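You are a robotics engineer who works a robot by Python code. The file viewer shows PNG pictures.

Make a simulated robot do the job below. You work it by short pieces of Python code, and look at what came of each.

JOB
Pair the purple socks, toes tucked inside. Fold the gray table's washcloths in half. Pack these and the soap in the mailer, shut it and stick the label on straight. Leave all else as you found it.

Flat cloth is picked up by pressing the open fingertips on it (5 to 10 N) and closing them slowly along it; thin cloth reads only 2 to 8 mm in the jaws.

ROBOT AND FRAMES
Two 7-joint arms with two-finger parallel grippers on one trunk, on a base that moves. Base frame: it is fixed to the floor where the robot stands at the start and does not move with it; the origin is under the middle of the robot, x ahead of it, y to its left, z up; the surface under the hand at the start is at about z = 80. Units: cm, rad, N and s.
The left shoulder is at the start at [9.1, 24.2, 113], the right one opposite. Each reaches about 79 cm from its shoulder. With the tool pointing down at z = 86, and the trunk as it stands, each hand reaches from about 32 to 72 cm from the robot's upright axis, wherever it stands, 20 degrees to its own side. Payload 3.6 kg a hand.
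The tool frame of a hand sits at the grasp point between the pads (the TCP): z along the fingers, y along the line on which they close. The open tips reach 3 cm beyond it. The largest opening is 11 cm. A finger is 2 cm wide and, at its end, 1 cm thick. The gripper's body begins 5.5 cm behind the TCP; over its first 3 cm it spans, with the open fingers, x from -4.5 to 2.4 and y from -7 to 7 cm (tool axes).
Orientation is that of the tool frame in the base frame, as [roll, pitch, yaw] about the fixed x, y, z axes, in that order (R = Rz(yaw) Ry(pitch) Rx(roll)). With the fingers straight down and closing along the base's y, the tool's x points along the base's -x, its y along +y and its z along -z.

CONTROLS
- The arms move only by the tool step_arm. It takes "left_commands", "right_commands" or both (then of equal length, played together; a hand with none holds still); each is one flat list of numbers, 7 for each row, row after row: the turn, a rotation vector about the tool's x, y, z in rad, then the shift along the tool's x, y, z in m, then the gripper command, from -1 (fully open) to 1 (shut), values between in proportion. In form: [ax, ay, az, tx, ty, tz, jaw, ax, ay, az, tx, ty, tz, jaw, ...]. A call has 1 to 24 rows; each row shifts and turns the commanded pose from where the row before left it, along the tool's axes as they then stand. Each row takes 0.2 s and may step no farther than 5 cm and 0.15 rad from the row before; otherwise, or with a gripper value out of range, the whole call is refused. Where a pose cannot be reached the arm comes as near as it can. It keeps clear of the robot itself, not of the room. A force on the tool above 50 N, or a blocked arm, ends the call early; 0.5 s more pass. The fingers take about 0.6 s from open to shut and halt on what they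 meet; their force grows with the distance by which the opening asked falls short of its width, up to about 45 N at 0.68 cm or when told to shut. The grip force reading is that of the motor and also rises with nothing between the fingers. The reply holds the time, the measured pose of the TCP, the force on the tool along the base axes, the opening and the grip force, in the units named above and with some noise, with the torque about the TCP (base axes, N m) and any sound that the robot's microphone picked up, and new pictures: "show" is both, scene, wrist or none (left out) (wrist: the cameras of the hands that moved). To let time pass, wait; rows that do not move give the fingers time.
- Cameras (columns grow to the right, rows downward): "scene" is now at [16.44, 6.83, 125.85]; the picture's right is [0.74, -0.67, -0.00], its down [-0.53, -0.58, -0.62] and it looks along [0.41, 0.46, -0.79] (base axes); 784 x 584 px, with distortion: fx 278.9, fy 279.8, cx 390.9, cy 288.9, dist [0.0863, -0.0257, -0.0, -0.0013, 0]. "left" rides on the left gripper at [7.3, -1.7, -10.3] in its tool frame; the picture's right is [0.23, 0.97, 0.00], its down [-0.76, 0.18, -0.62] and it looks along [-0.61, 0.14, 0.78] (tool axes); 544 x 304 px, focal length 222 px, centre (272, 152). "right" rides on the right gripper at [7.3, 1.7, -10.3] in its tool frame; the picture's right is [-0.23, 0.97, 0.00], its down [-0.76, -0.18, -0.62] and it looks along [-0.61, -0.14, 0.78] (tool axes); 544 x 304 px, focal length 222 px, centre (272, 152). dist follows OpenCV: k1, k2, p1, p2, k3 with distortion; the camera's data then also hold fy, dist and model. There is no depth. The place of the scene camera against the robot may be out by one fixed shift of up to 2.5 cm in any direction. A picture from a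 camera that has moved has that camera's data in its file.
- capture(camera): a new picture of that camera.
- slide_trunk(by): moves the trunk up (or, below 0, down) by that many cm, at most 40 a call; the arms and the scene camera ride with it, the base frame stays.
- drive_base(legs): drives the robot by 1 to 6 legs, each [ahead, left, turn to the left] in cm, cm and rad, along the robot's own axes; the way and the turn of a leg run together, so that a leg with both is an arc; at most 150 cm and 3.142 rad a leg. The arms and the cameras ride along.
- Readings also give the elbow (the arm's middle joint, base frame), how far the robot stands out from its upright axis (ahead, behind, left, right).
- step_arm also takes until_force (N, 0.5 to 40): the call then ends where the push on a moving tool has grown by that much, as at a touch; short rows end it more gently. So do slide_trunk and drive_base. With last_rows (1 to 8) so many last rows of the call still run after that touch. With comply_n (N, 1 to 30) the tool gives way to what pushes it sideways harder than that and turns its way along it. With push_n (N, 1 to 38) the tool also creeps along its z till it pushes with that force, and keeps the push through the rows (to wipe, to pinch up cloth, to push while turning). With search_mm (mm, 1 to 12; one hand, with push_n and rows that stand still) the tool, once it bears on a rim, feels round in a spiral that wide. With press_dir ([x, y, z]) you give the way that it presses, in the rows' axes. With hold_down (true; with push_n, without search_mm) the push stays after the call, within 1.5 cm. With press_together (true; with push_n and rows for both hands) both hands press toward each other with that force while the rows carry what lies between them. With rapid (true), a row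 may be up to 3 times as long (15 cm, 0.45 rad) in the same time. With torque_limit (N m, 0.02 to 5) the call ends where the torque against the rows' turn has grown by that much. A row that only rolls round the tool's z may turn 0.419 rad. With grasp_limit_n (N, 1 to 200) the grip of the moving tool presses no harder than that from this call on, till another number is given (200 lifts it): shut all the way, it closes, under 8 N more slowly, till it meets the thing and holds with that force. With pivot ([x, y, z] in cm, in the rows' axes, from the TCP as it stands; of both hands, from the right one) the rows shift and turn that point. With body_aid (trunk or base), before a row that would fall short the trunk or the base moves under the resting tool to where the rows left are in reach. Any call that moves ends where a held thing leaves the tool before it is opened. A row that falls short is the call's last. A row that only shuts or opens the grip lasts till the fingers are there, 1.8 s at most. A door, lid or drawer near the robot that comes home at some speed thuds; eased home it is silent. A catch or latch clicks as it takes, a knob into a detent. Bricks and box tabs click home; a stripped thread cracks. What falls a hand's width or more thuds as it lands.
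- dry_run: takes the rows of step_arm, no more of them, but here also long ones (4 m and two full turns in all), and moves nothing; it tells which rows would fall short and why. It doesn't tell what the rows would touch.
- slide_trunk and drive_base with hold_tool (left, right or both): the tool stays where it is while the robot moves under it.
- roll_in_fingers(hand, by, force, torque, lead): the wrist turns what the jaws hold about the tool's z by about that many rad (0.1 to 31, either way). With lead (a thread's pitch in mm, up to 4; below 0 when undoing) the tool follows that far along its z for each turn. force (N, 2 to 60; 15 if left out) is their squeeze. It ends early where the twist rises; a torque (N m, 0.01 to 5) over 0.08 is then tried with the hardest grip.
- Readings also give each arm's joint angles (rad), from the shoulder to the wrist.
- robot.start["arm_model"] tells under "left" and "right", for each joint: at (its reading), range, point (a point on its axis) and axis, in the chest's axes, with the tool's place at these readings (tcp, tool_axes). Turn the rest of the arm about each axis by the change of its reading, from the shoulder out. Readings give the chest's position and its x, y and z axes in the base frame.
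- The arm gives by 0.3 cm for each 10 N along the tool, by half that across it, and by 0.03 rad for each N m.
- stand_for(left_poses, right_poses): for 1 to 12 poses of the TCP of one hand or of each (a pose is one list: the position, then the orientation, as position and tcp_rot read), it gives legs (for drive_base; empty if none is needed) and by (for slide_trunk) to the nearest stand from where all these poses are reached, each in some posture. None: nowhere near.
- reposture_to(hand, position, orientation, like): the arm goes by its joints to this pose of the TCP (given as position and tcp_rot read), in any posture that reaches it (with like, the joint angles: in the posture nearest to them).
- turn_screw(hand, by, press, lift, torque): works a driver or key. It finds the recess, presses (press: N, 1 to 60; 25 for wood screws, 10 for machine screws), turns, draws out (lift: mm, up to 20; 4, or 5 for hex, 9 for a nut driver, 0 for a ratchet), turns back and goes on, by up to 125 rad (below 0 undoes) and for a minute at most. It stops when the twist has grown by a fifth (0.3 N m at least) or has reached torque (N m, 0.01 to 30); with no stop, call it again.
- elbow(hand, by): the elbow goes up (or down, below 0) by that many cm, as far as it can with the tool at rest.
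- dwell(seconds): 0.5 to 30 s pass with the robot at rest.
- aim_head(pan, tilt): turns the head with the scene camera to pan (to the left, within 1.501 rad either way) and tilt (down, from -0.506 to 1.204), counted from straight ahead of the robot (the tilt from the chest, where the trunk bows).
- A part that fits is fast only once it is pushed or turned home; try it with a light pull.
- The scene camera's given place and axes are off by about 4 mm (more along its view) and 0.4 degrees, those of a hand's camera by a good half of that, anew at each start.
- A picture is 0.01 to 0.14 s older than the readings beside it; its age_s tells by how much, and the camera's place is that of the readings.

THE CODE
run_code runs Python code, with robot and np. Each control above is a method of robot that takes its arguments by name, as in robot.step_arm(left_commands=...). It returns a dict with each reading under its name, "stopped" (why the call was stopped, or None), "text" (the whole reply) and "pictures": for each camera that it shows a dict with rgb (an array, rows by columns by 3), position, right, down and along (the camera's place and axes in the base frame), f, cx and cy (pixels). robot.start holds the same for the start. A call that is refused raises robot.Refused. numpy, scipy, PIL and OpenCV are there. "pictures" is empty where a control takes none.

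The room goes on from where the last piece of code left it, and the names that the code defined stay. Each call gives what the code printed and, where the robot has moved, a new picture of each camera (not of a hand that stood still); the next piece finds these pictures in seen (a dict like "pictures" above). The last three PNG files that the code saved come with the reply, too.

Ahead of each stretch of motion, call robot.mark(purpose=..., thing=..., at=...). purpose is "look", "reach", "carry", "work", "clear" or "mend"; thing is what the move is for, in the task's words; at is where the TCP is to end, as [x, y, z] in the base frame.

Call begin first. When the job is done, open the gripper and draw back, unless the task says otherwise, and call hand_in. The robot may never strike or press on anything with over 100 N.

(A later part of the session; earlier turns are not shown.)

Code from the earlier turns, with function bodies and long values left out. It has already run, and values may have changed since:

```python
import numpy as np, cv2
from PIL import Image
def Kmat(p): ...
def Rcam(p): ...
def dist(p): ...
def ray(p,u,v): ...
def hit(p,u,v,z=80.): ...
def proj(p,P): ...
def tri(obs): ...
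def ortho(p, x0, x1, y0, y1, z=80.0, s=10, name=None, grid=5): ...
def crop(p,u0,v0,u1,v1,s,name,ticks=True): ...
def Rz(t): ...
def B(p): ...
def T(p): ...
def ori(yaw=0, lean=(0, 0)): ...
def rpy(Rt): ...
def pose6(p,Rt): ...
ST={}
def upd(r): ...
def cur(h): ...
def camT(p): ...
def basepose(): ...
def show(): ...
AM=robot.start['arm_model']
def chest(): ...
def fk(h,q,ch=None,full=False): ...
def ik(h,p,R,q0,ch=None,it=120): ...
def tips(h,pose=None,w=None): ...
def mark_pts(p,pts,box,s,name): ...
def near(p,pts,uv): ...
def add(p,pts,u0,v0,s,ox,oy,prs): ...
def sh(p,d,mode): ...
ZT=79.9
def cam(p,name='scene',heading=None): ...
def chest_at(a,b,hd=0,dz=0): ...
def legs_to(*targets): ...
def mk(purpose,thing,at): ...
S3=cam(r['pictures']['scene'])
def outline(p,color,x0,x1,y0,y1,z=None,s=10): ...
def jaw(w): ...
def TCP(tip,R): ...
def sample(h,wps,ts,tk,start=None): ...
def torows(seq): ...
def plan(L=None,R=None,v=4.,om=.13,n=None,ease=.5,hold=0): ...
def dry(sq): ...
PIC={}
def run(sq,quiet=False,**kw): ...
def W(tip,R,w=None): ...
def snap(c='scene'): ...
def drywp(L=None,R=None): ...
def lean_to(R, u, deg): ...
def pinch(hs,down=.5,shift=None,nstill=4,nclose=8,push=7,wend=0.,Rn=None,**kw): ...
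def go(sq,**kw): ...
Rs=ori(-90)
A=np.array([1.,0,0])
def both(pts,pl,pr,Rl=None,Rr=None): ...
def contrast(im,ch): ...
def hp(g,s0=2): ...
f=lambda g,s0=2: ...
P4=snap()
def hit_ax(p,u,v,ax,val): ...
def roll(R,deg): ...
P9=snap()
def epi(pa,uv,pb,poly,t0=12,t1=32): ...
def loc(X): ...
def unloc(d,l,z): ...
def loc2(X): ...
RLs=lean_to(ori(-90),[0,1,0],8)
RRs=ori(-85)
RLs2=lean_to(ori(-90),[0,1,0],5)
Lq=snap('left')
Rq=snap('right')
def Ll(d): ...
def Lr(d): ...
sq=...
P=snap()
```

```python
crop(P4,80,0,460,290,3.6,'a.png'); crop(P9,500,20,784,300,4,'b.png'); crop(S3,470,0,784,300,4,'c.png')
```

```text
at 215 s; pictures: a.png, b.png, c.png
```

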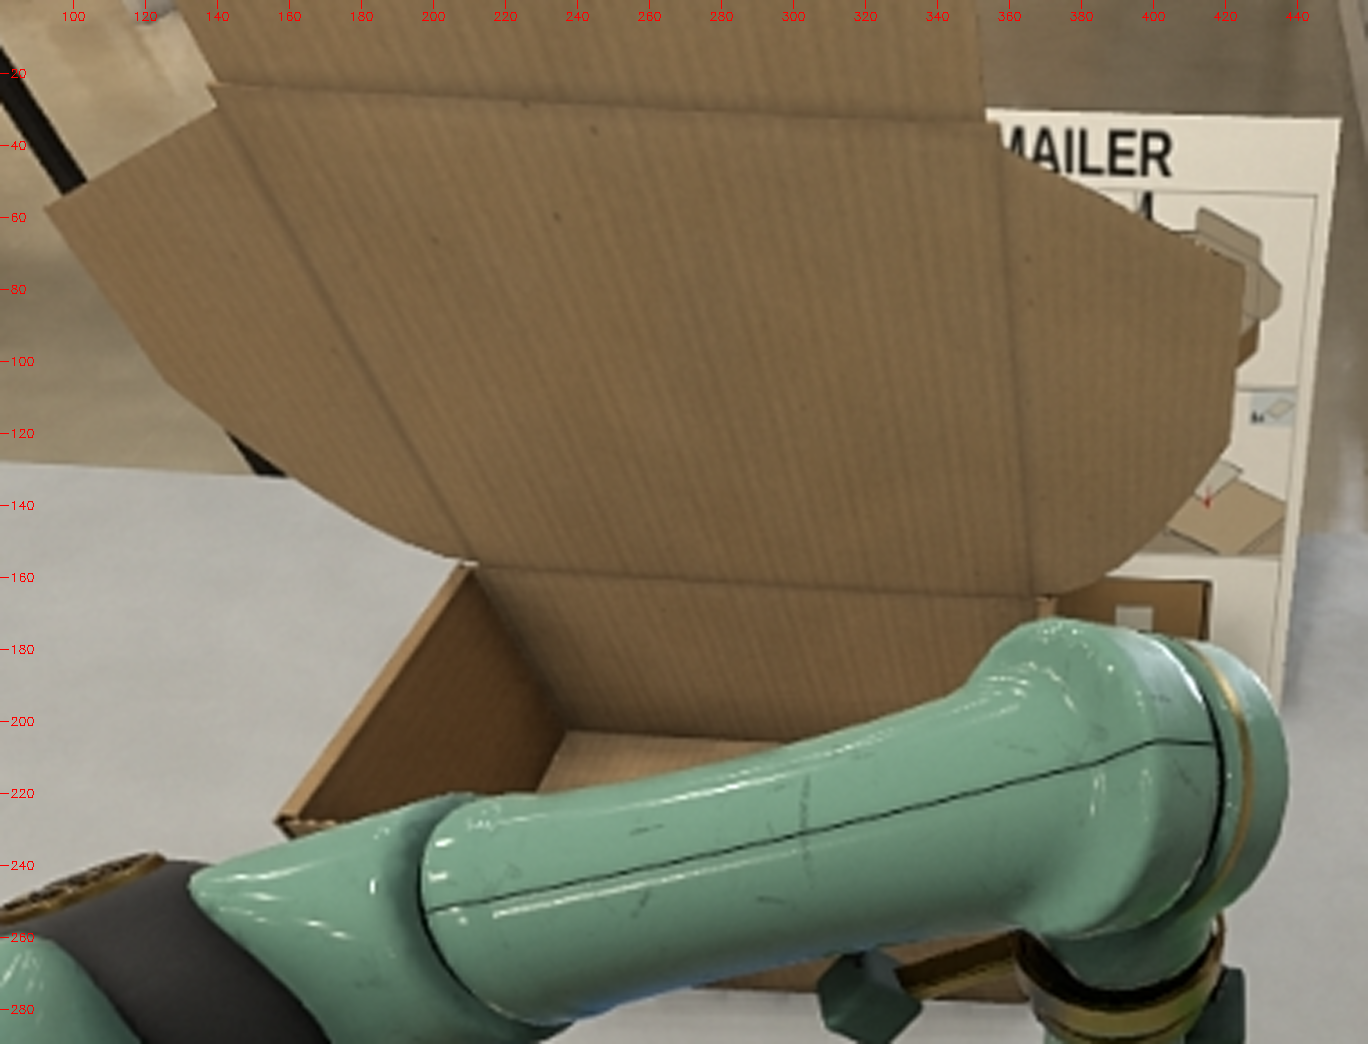

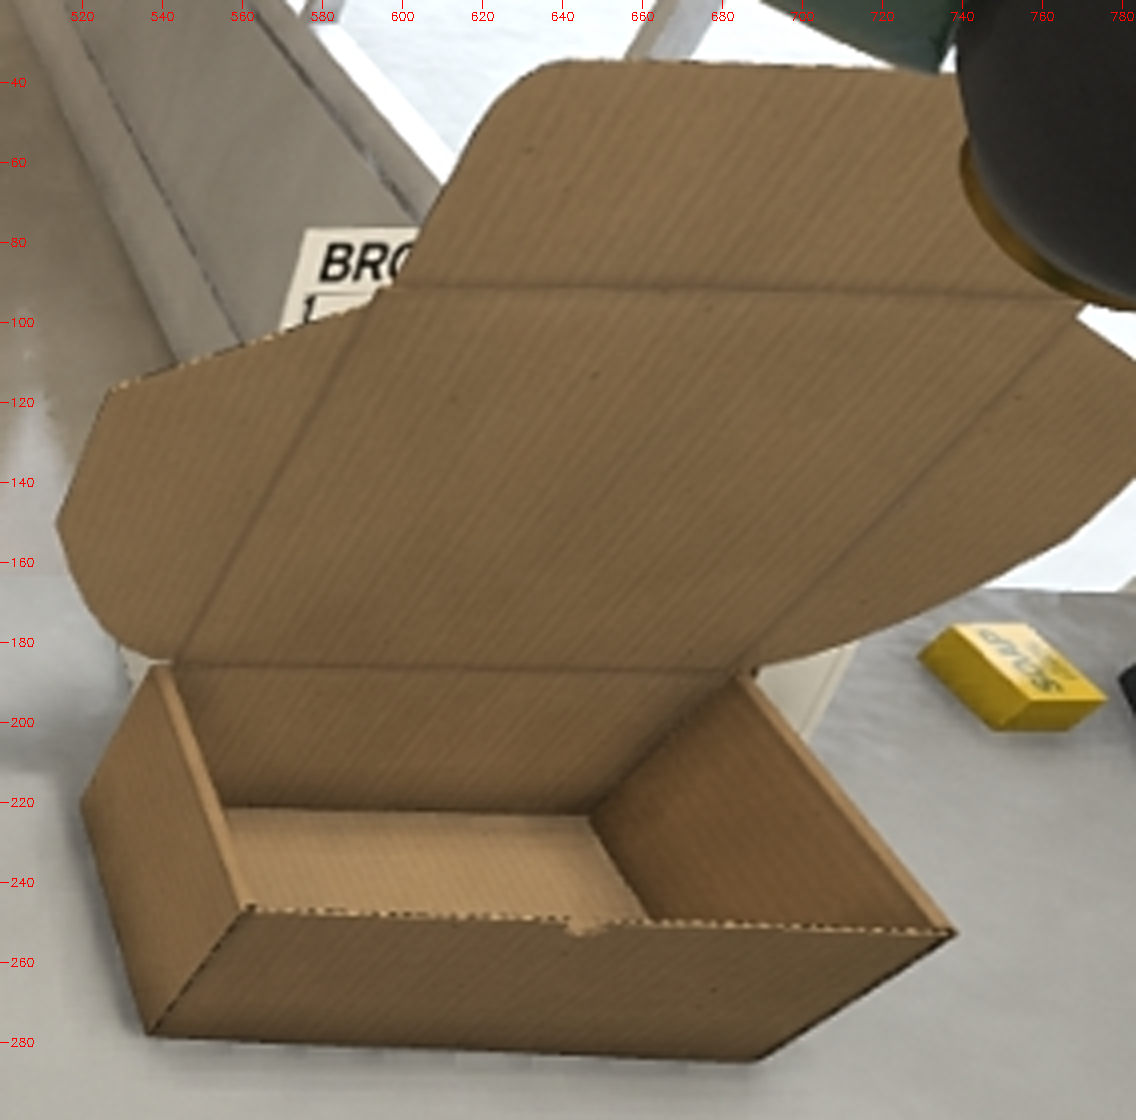

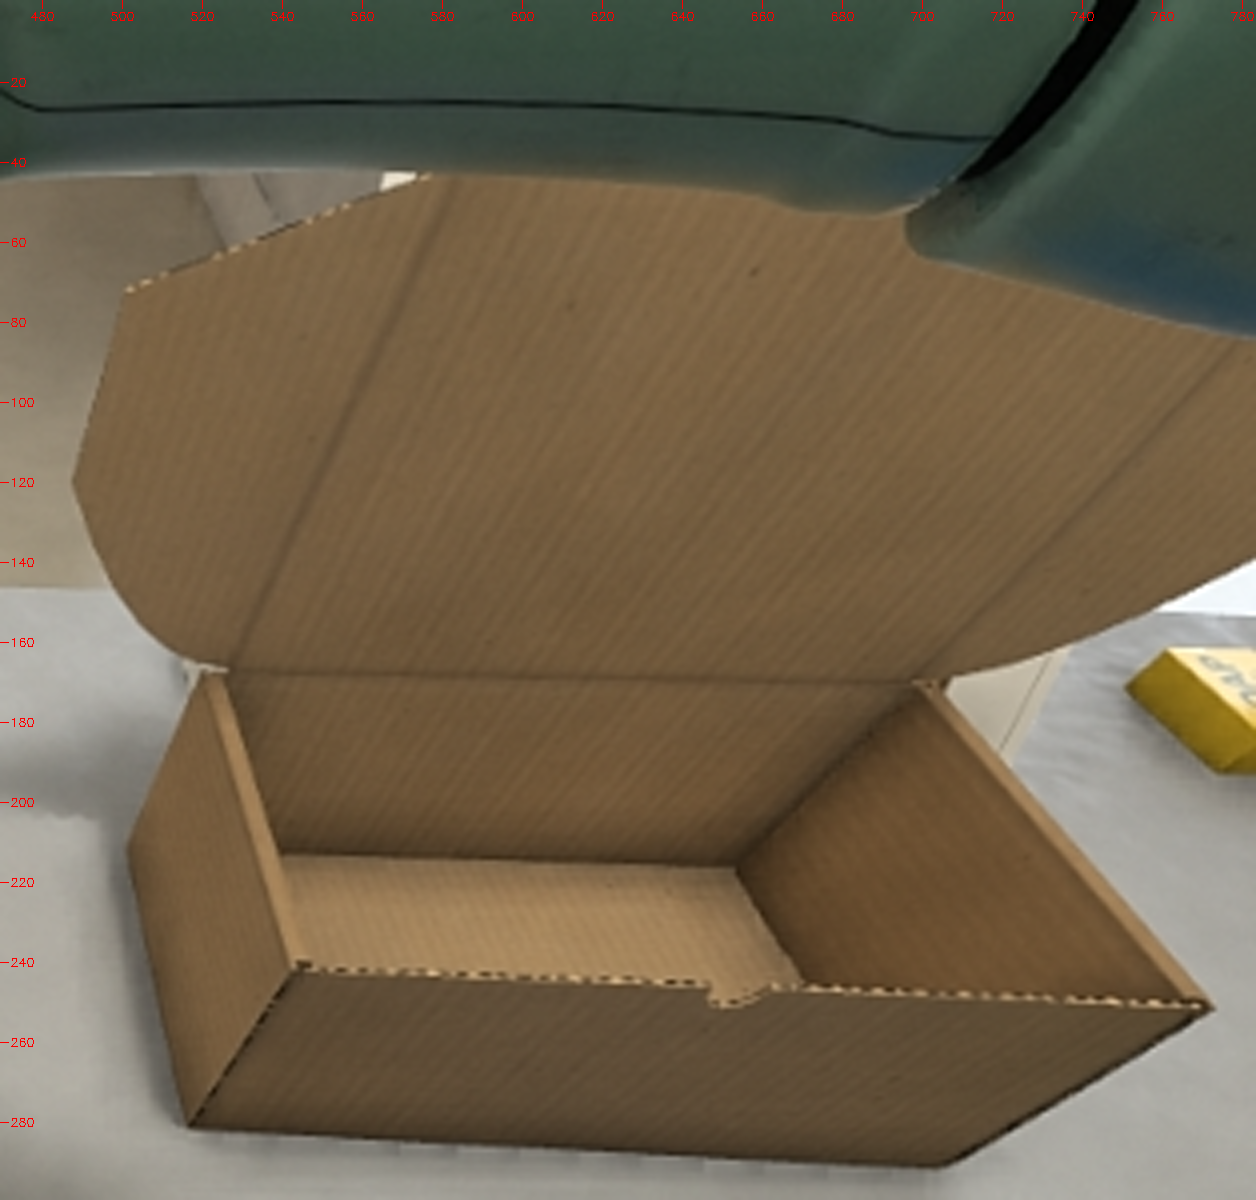

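```python
show()
```

```text
left p [42.98 88.25 89.55] z [ 0.03  0.01 -1.  ] y [1.   0.   0.03] F [ 0.4  0.1 -0.3] w 3.85 g 0.1 q [ 1.72  0.55 -1.65  1.78  2.03 -1.78  0.22] el [ 30. 114. 112.]
right p [42.94 67.81 89.51] z [ 0.03 -0.01 -1.  ] y [ 1.   -0.    0.03] F [ 0.4  0.1 -0.1] w 3.85 g 0.1 q [ 1.87  0.42 -1.85  1.72 -2.01  1.58 -0.74] el [ 32.  42. 115.]
base [-7.0460e+00  7.6055e+01  1.0000e-03] chest [1.000e-01 7.620e+01 1.136e+02] clock 214.6 stopped None
at 215 s; pictures: none, as the robot has not moved
```

```python
P=snap('scene'); P14=P
Image.fromarray(P['rgb']).resize((1568,1168),Image.BICUBIC).save('a.png')
pts={'Lwing top':[(P4,92,57),(P9,526,117),(S3,500,72)],
'Lwing low':[(P4,126,106),(P9,513,150),(S3,487,120)],
'crease L':[(P4,138,23),(P9,594,91)],
'crease R':[(P4,357,34),(P9,771,95)],
'hinge L':[(P4,212,157),(P9,542,185),(S3,526,167)],
'hinge R':[(P4,366,166),(P9,683,187),(S3,698,170)],
'Rwing low':[(P4,421,123),(P9,766,154)]}
for k,o in pts.items():
    X,e=tri(o); print(k,X.round(1),np.round(e,2))
crop(P4,60,0,480,330,3,'b.png')
crop(P9,420,0,784,330,3,'c.png')
```

```text
Lwing top [ 64.4  53.  106.7] [0.28 0.18 0.1 ]
Lwing low [64.4 53.  99.8] [0.16 0.06 0.11]
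crease L [ 64.4  42.5 111.1] [0.17 0.17]
crease R [ 64.2  11.1 110.9] [0.21 0.21]
hinge L [64.3 42.8 91.2] [0.16 0.1  0.11]
hinge R [63.8 11.3 91.3] [0.14 0.1  0.11]
Rwing low [64.2  0.8 99.6] [0.12 0.12]
at 215 s; pictures: a.png, b.png, c.png
```

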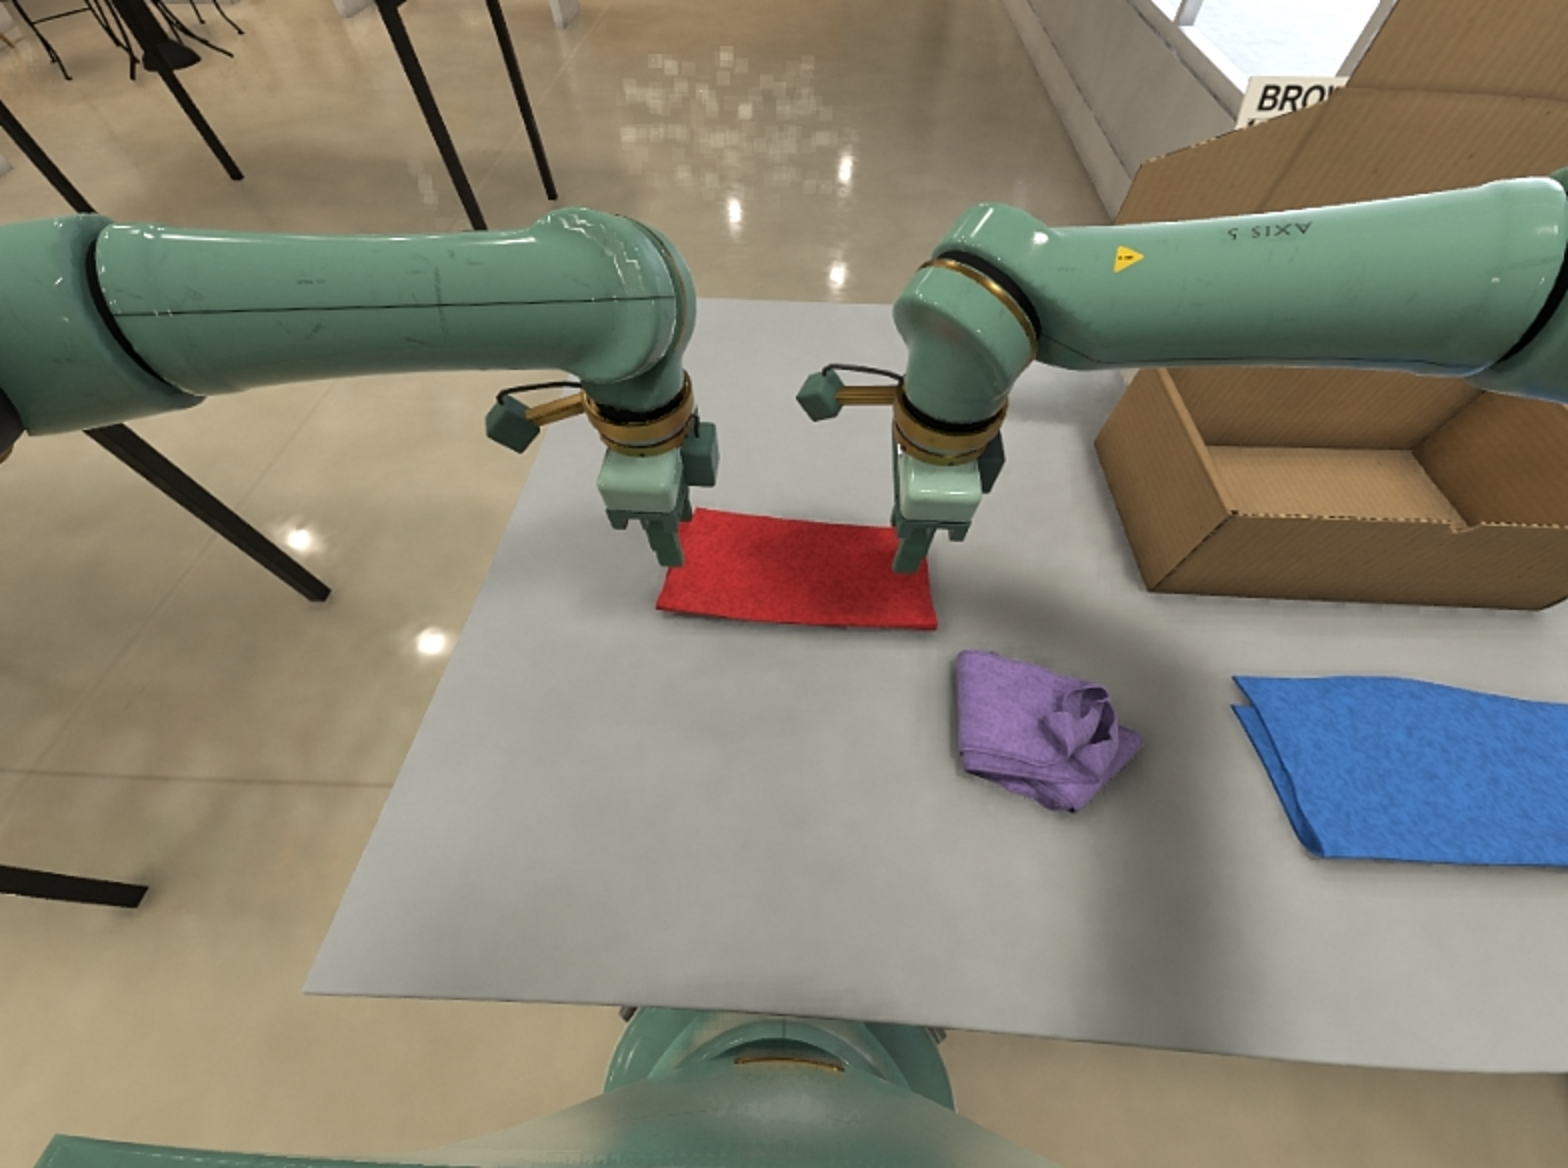

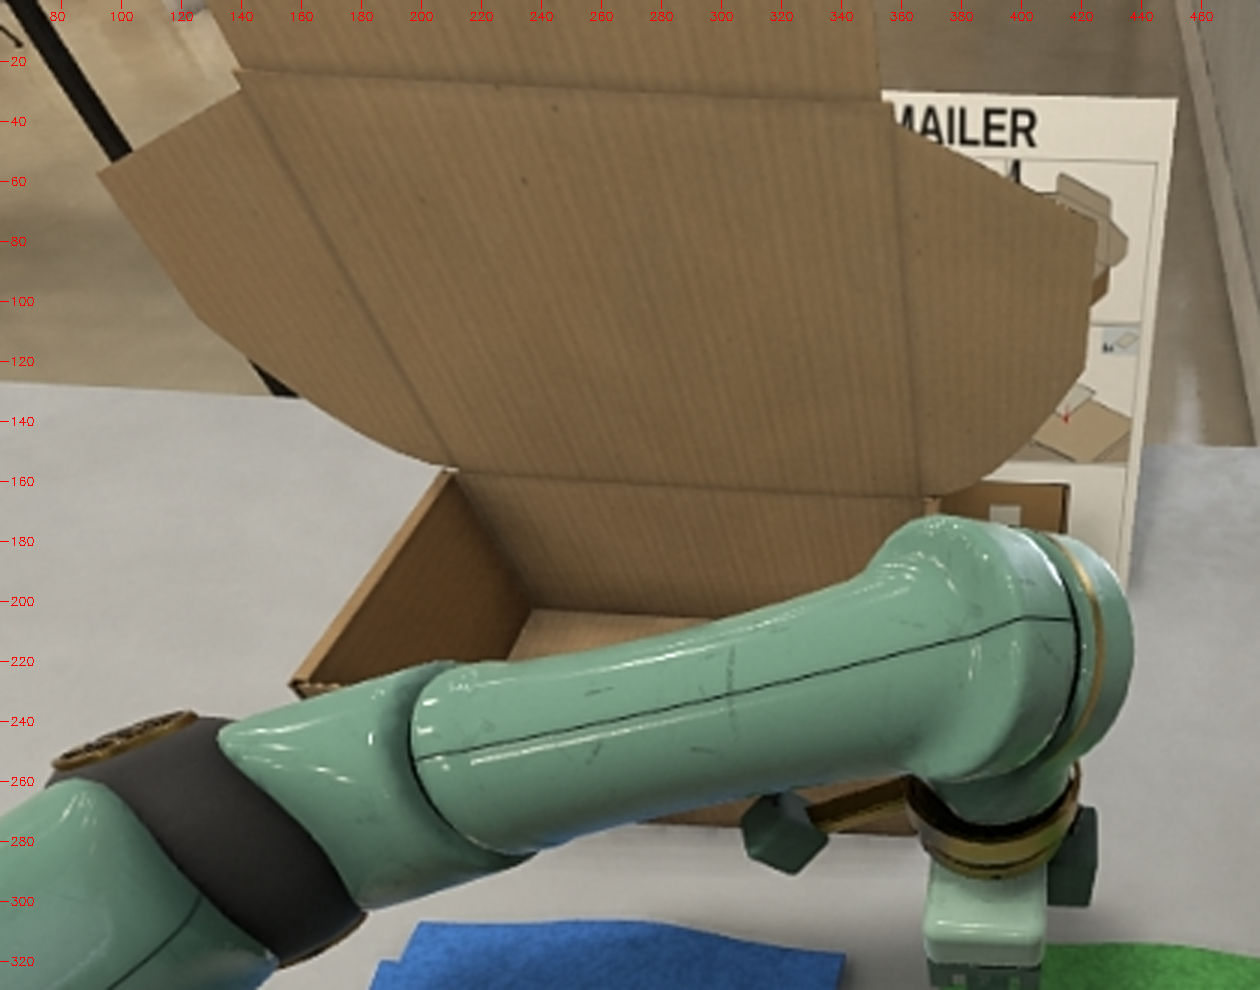

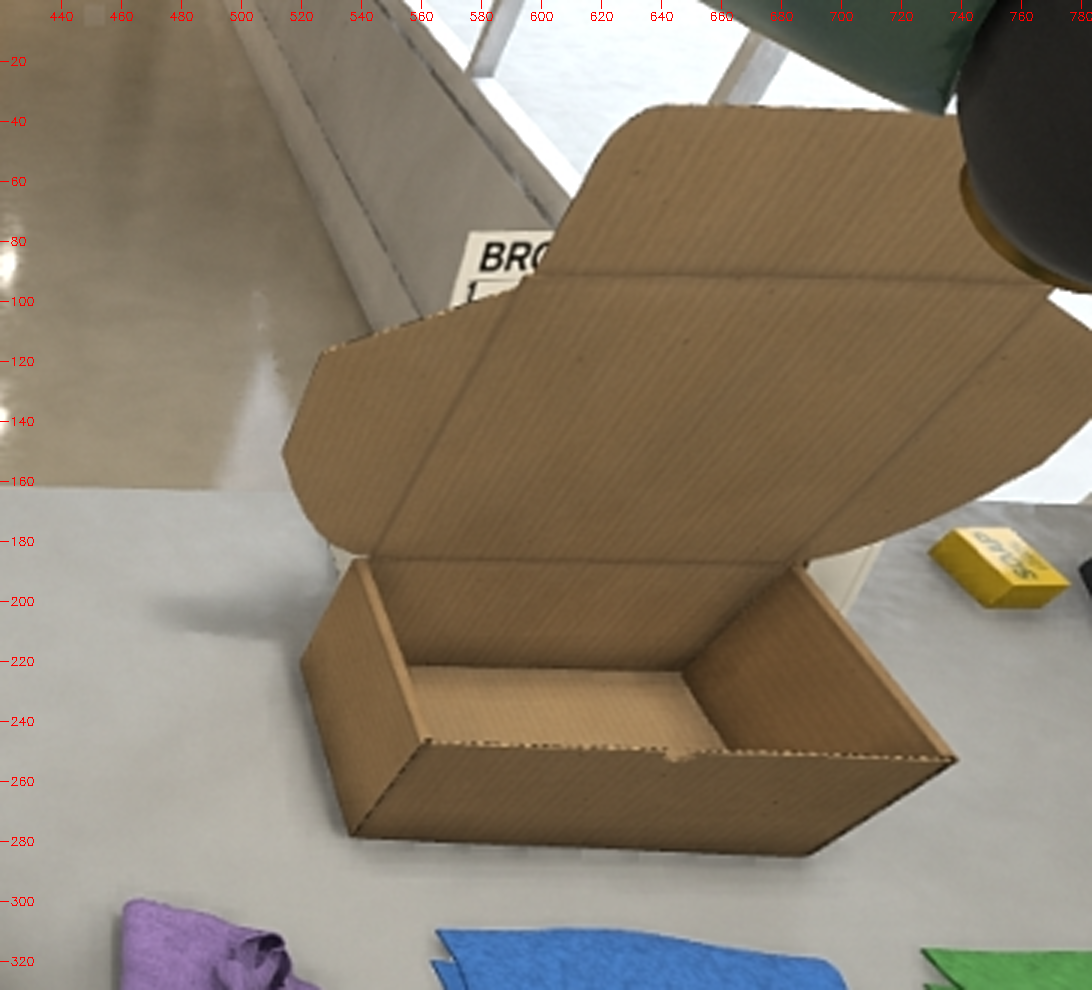

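```python
L=snap('left'); R_=snap('right')
im=np.vstack([L['rgb'],R_['rgb']]); Image.fromarray(cv2.resize(im,None,fx=2,fy=2,interpolation=cv2.INTER_CUBIC)).save('a.png')
ortho(P14,30,60,55,100,z=80.3,s=24,name='b.png')
crop(P14,230,170,520,330,5,'c.png')
print(ST['stands out'])
```

```text
[56.0, 32.0, 44.0, 41.0]
at 215 s; pictures: a.png, b.png, c.png
```

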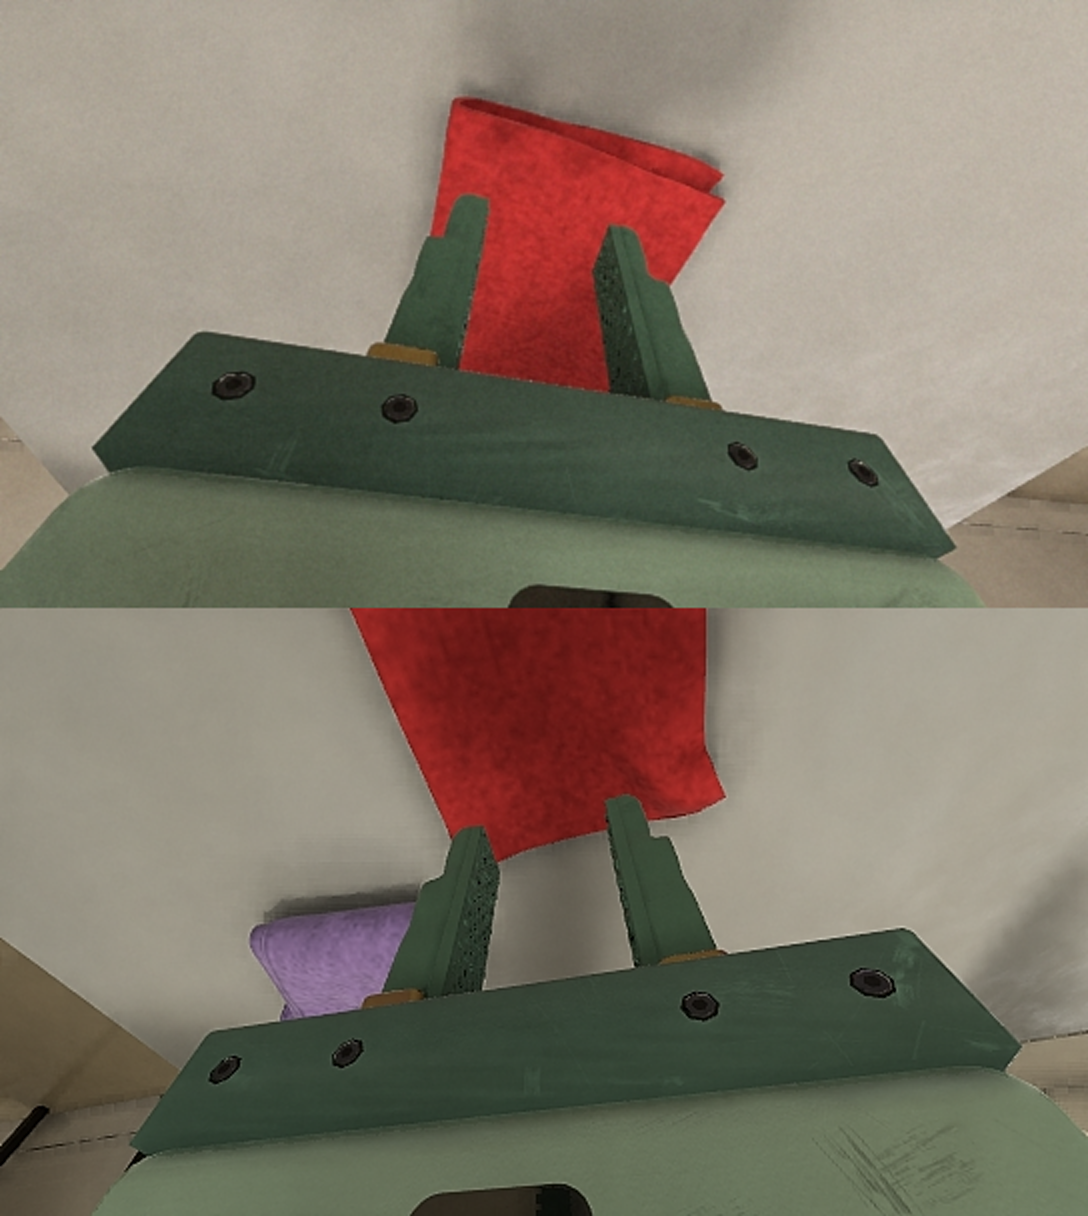

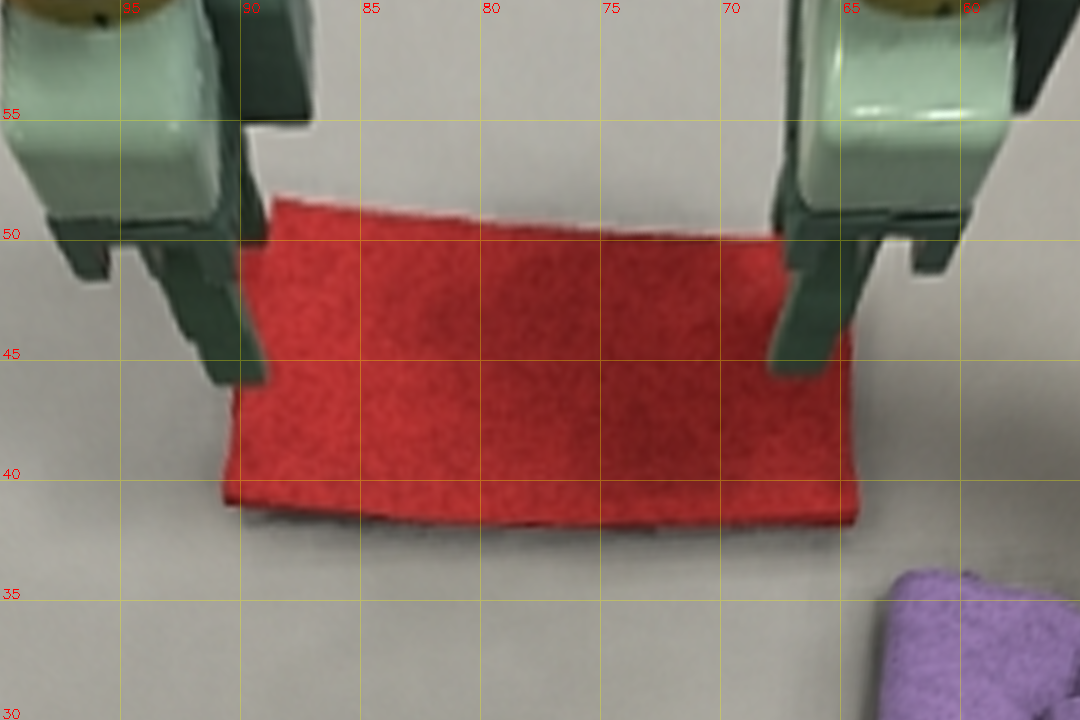

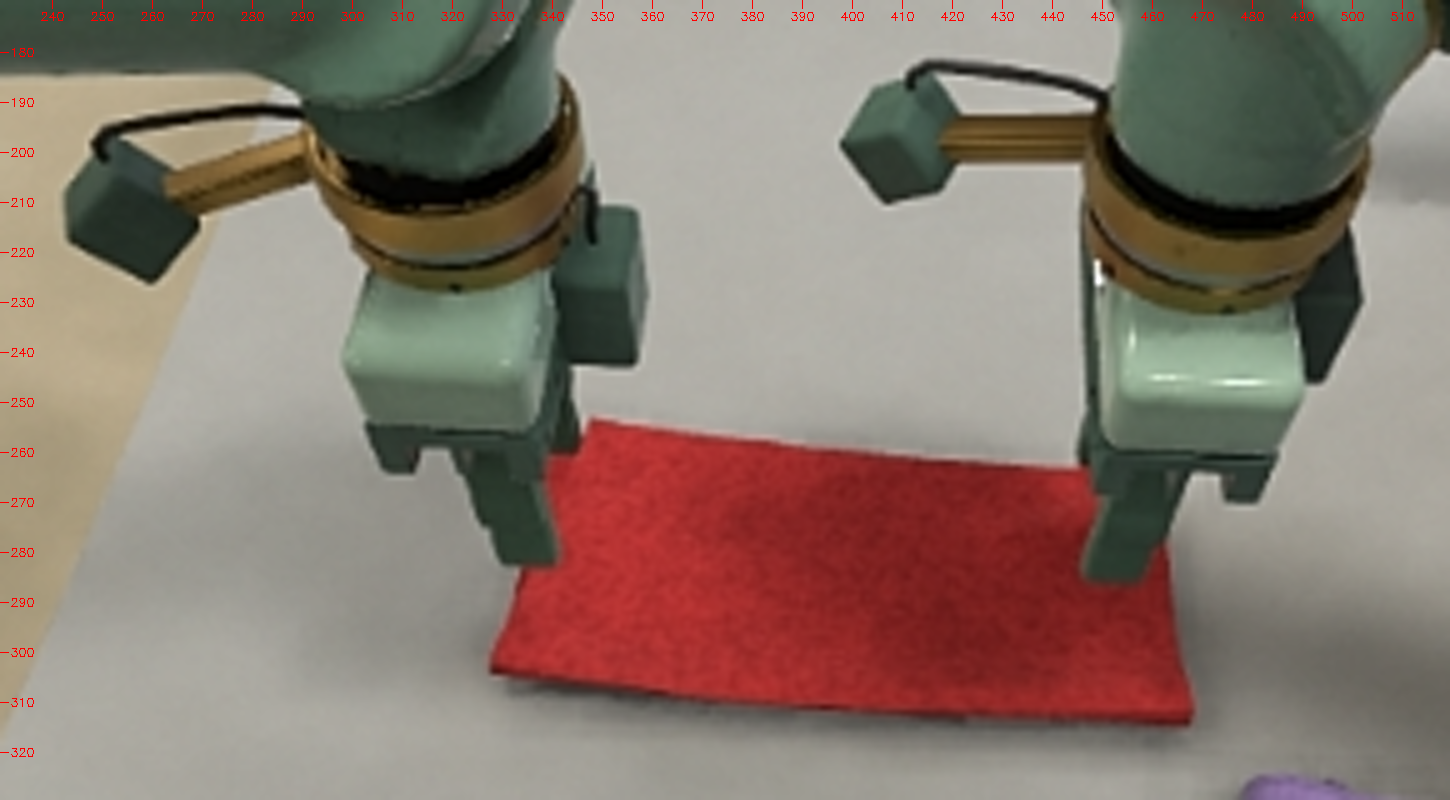

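```python
pl=np.array([39.4,87.7,80.75]); pr=np.array([38.85,67.2,80.75])
mk('reach','red washcloth',TCP(pl,Rs))
go(plan(**both([(0,2.2,4,4.0),(0,0,4,4.0)],pl,pr),v=2.5))
r=pinch(('left','right'),down=.7,shift={'left':1.6*A,'right':1.6*A},nstill=3,nclose=11,push=8.5,show='both')
```

```text
left tip [39.45 87.67 80.69] err [ 0.05 -0.02 -0.06] 0.005 F [ 0.3 -0.1  0. ] w 3.85 g 0.0 el [ 29. 115. 108.]
  right tip [38.8  67.21 80.8 ] err [-0.03  0.02  0.05] 0.007 F [ 0.4  0.1 -0.1] w 3.85 g 0.0 el [ 31.  41. 112.]
  rows 4 t 215.9 stopped None ["left joints allow a turn about the tool's z of: [3.316, -2.793]", "right joints allow a turn about the tool's z of: [4.014, -2.618]"]
  left tip [41.08 87.6  80.36] err [ 0.01 -0.05  0.37] 0.008 F [0.9 0.5 7.8] w 0.36 g 44.7 el [ 29. 114. 108.]
  right tip [40.42 67.36 80.1 ] err [0.   0.13 0.  ] 0.005 F [-1.8  0.5  7.7] w 0.39 g 44.9 el [ 31.  41. 112.]
  rows 17 t 219.4 stopped None ["left joints allow a turn about the tool's z of: [3.316, -2.793]", "right joints allow a turn about the tool's z of: [4.014, -2.618]"]
at 219 s; pictures: scene, right, left
```

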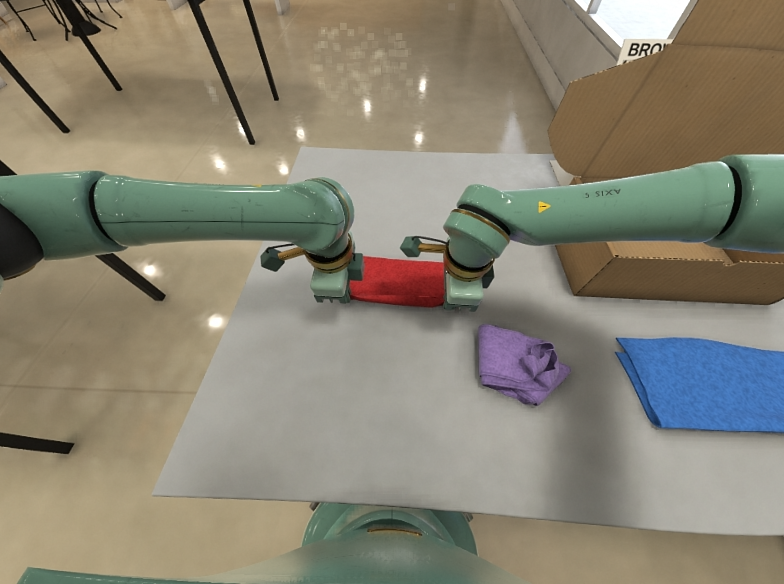

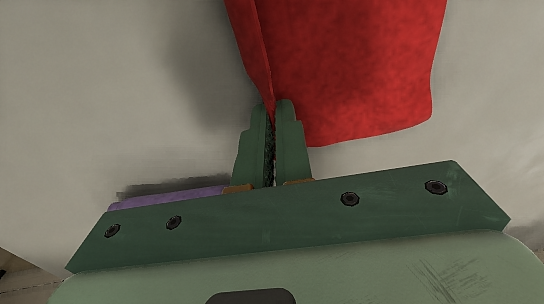

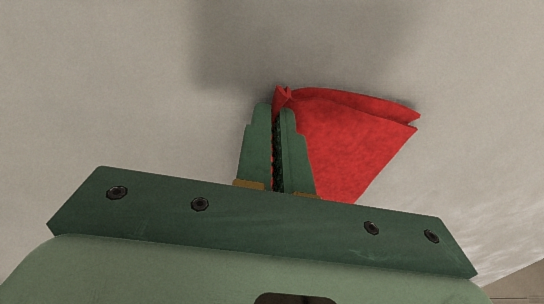

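```python
pl=tips('left') if False else cur('left')[0]+3*cur('left')[1][:,2]; pr=cur('right')[0]+3*cur('right')[1][:,2]
print(pl,pr)
def lr(pts,bl,br):
    return dict(L=[W(np.array([p[0],bl,p[1]]),lean_to(Rs,A,p[2]),p[3] if len(p)>3 else None) for p in pts],R=[W(np.array([p[0],br,p[1]]),lean_to(Rs,A,p[2]),p[3] if len(p)>3 else None) for p in pts])
mk('carry','red washcloth',[47,87.6,108])
go(plan(**lr([(42.5,85.5,3),(45.5,93,1),(47,105,0)],87.6,67.3),v=3.6),show='both')
```

```text
[41.07582637 87.60366683 80.35846339] [40.41797136 67.35622735 80.09685054]
  left tip [ 47.06  87.56 104.57] err [ 0.07 -0.05 -0.43] 0.003 F [ 0.5 -1.   0. ] w 0.36 g 44.4 el [ 30. 111. 122.]
  right tip [ 47.02  67.23 104.58] err [ 0.   -0.07 -0.42] 0.007 F [0.4 1.7 0. ] w 0.39 g 45.4 el [ 30.  44. 126.]
  rows 8 t 221.5 stopped None ["left joints allow a turn about the tool's z of: [3.665, -3.316]", "right joints allow a turn about the tool's z of: [4.538, -1.745]"]
at 221 s; pictures: scene, right, left
```

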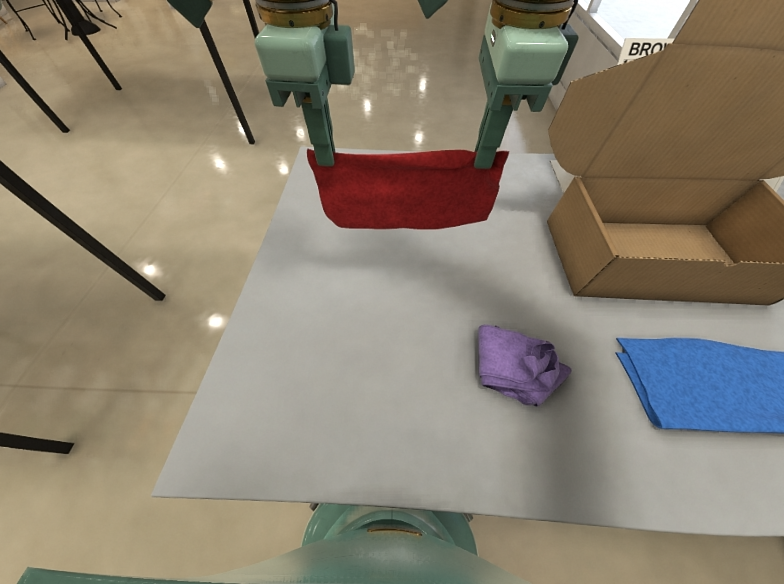

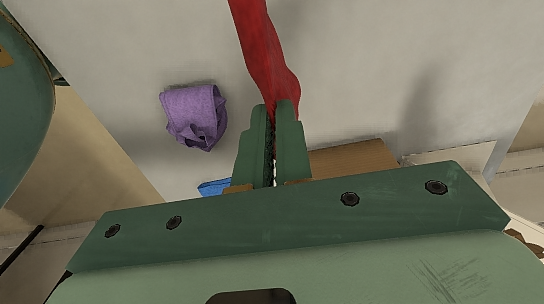

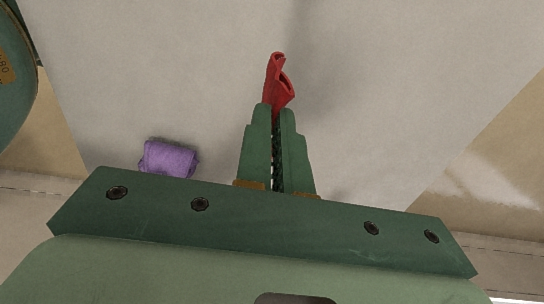

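```python
P=PIC['scene']; P15=P
for uv in [(335,226),(400,228),(485,220),(310,151),(507,152)]: print(uv,hit_ax(P,*uv,0,47.).round(1))
for ba in (-7,-8,-9):
    ch=chest_at(ba,27.2)
    for nm,(a,z,ln) in dict(top=(48.5,104,0),td=(48,92,0),end=(59.2,84,16),flick=(61,86,28),blue=(23,80,4),lift=(30,100,0)).items():
        out=[]
        for h,b in (('left',37.35),('right',17.05)):
            R=lean_to(Rs,A,ln); q,e,er=ik(h,TCP(np.array([a,b,z]),R),R,ST[h+'_joints'] if h+'_joints' in ST else ST[h+'_joint_angles'],ch)
            out.append((round(e,2),round(er,3),q.round(2)[[1,3,5]]))
        print(ba,nm,out)
```

```text
(335, 226) [47.  88.5 92.6]
(400, 228) [47.  77.5 92.7]
(485, 220) [47.  64.2 95. ]
(310, 151) [ 47.   89.5 105.3]
(507, 152) [ 47.   64.7 105.9]
Traceback (most recent call last):
  File "code80", line 8, in <module>
    R=lean_to(Rs,A,ln); q,e,er=ik(h,TCP(np.array([a,b,z]),R),R,ST[h+'_joints'] if h+'_joints' in ST else ST[h+'_joint_angles'],ch)
                                                                                                         ~~^^^^^^^^^^^^^^^^^^^
KeyError: 'left_joint_angles'
at 221 s; pictures: none, as the robot has not moved
```

```python
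print(list(ST.keys()))
JK=[k for k in ST if k.startswith('left') and 'joint' in k]; print(JK)
def Q(h): return np.array(ST[h+JK[0][4:]])
for ba in (-7,-8,-9):
    ch=chest_at(ba,27.2)
    for nm,(a,z,ln) in dict(top=(48.5,104,0),td=(48,92,0),end=(59.2,84,16),flick=(61,86,28),blue=(23,80,4),lift=(30,100,0)).items():
        out=[]
        for h,b in (('left',37.35),('right',17.05)):
            R=lean_to(Rs,A,ln); q,e,er=ik(h,TCP(np.array([a,b,z]),R),R,Q(h),ch)
            out.append((round(float(e),2),round(float(er),3),q.round(2)[[1,3,5]]))
        print(ba,nm,out)
print(np.array(AM['left']['range']).T,np.array(AM['right']['range']).T)
```

```text
['stopped', 'clock', 'left_position', 'left_tcp_rot', 'left_force', 'left_ft_torque', 'left_gripper_width', 'left_grasp_force', 'left_joint angles', 'left_elbow', 'right_position', 'right_tcp_rot', 'right_force', 'right_ft_torque', 'right_gripper_width', 'right_grasp_force', 'right_joint angles', 'right_elbow', 'trunk travel left (down, up)', 'robot x, y, heading', 'stands out', 'chest position', 'chest axes', 'head pan, tilt', 'arm_model', "left joints allow a turn about the tool's z of", "right joints allow a turn about the tool's z of", 'left_mean force', 'right_mean force', 'right hand out of reach, approached as far as the arm can']
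['left_joint angles', "left joints allow a turn about the tool's z of"]
-7 top [(0.0, 0.0, array([ 0.38,  1.38, -2.09])), (0.0, 0.0, array([0.35, 1.37, 1.91]))]
-7 td [(0.0, 0.0, array([ 0.43,  1.5 , -1.89])), (0.0, 0.0, array([0.39, 1.49, 1.68]))]
-7 end [(0.0, 0.0, array([ 0.3 ,  1.16, -1.57])), (0.0, 0.0, array([0.26, 1.15, 1.34]))]
-7 flick [(0.0, 0.0, array([ 0.36,  1.32, -1.46])), (0.0, 0.0, array([0.31, 1.31, 1.23]))]
-7 blue [(0.0, 0.0, array([ 0.52,  2.44, -1.71])), (0.0, 0.0, array([0.45, 2.43, 1.56]))]
-7 lift [(0.0, 0.0, array([ 0.6 ,  2.21, -1.82])), (0.0, 0.0, array([0.57, 2.2 , 1.8 ]))]
-8 top [(0.0, 0.0, array([ 0.36,  1.32, -2.1 ])), (0.0, 0.0, array([0.32, 1.31, 1.91]))]
-8 td [(0.0, 0.0, array([ 0.41,  1.45, -1.89])), (0.0, 0.0, array([0.37, 1.44, 1.68]))]
-8 end [(0.0, 0.0, array([ 0.27,  1.09, -1.56])), (0.0, 0.0, array([0.23, 1.08, 1.34]))]
-8 flick [(0.0, 0.0, array([ 0.34,  1.26, -1.45])), (0.0, 0.0, array([0.29, 1.25, 1.22]))]
-8 blue [(0.0, 0.0, array([ 0.54,  2.41, -1.7 ])), (0.0, 0.0, array([0.46, 2.4 , 1.55]))]
-8 lift [(0.0, 0.0, array([ 0.6 ,  2.17, -1.84])), (0.0, 0.0, array([0.57, 2.16, 1.8 ]))]
-9 top [(0.0, 0.0, array([ 0.34,  1.26, -2.11])), (0.0, 0.0, array([0.3 , 1.25, 1.92]))]
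-9 td [(0.0, 0.0, array([ 0.39,  1.39, -1.9 ])), (0.0, 0.0, array([0.35, 1.38, 1.68]))]
-9 end [(0.0, 0.0, array([ 0.23,  1.01, -1.55])), (0.0, 0.0, array([0.2 , 1.  , 1.34]))]
-9 flick [(0.0, 0.0, array([ 0.31,  1.2 , -1.43])), (0.0, 0.0, array([0.27, 1.18, 1.21]))]
-9 blue [(0.0, 0.0, array([ 0.55,  2.39, -1.69])), (0.0, 0.0, array([0.47, 2.37, 1.54]))]
-9 lift [(0.0, 0.0, array([ 0.59,  2.14, -1.85])), (0.0, 0.0, array([0.57, 2.13, 1.8 ]))]
[[-1.15192 -0.40143 -2.56563  0.03491 -2.86234 -2.86234 -3.00197]
 [ 2.96706  2.56563  2.56563  2.51327  2.86234  2.86234  3.00197]] [[-1.15192 -0.40143 -2.56563  0.03491 -2.86234 -2.86234 -3.00197]
 [ 2.96706  2.56563  2.56563  2.51327  2.86234  2.86234  3.00197]]
at 221 s; pictures: none, as the robot has not moved
```

```python
mk('carry','red washcloth',[45.6,37.4,107.6])
r=upd(robot.drive_base(legs=legs_to((-8.4,25.9,0)))); show()
P=cam(r['pictures']['scene']); P16=P
Image.fromarray(P['rgb']).resize((1568,1168),Image.BICUBIC).save('a.png')
```

```text
left p [ 45.54  35.58 107.6 ] z [-0.  0. -1.] y [ 1.   -0.01 -0.  ] F [ 0.1 -1.5 -0.1] w 0.36 g 45.0 q [ 2.09  0.43 -1.62  1.45  2.56 -2.09  0.18] el [ 29.  59. 122.]
right p [ 45.13  15.29 107.62] z [ 0.01  0.   -1.  ] y [ 1.   -0.01  0.01] F [ 0.2  1.6 -0.3] w 0.39 g 45.2 q [ 2.21  0.35 -1.79  1.43 -1.78  1.9  -1.15] el [ 27.  -8. 126.]
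base [-8.7060e+00  2.4853e+01 -1.2000e-02] chest [ -1.6  24.9 113.6] clock 224.8 stopped None
at 225 s; pictures: scene, right, left, a.png
```

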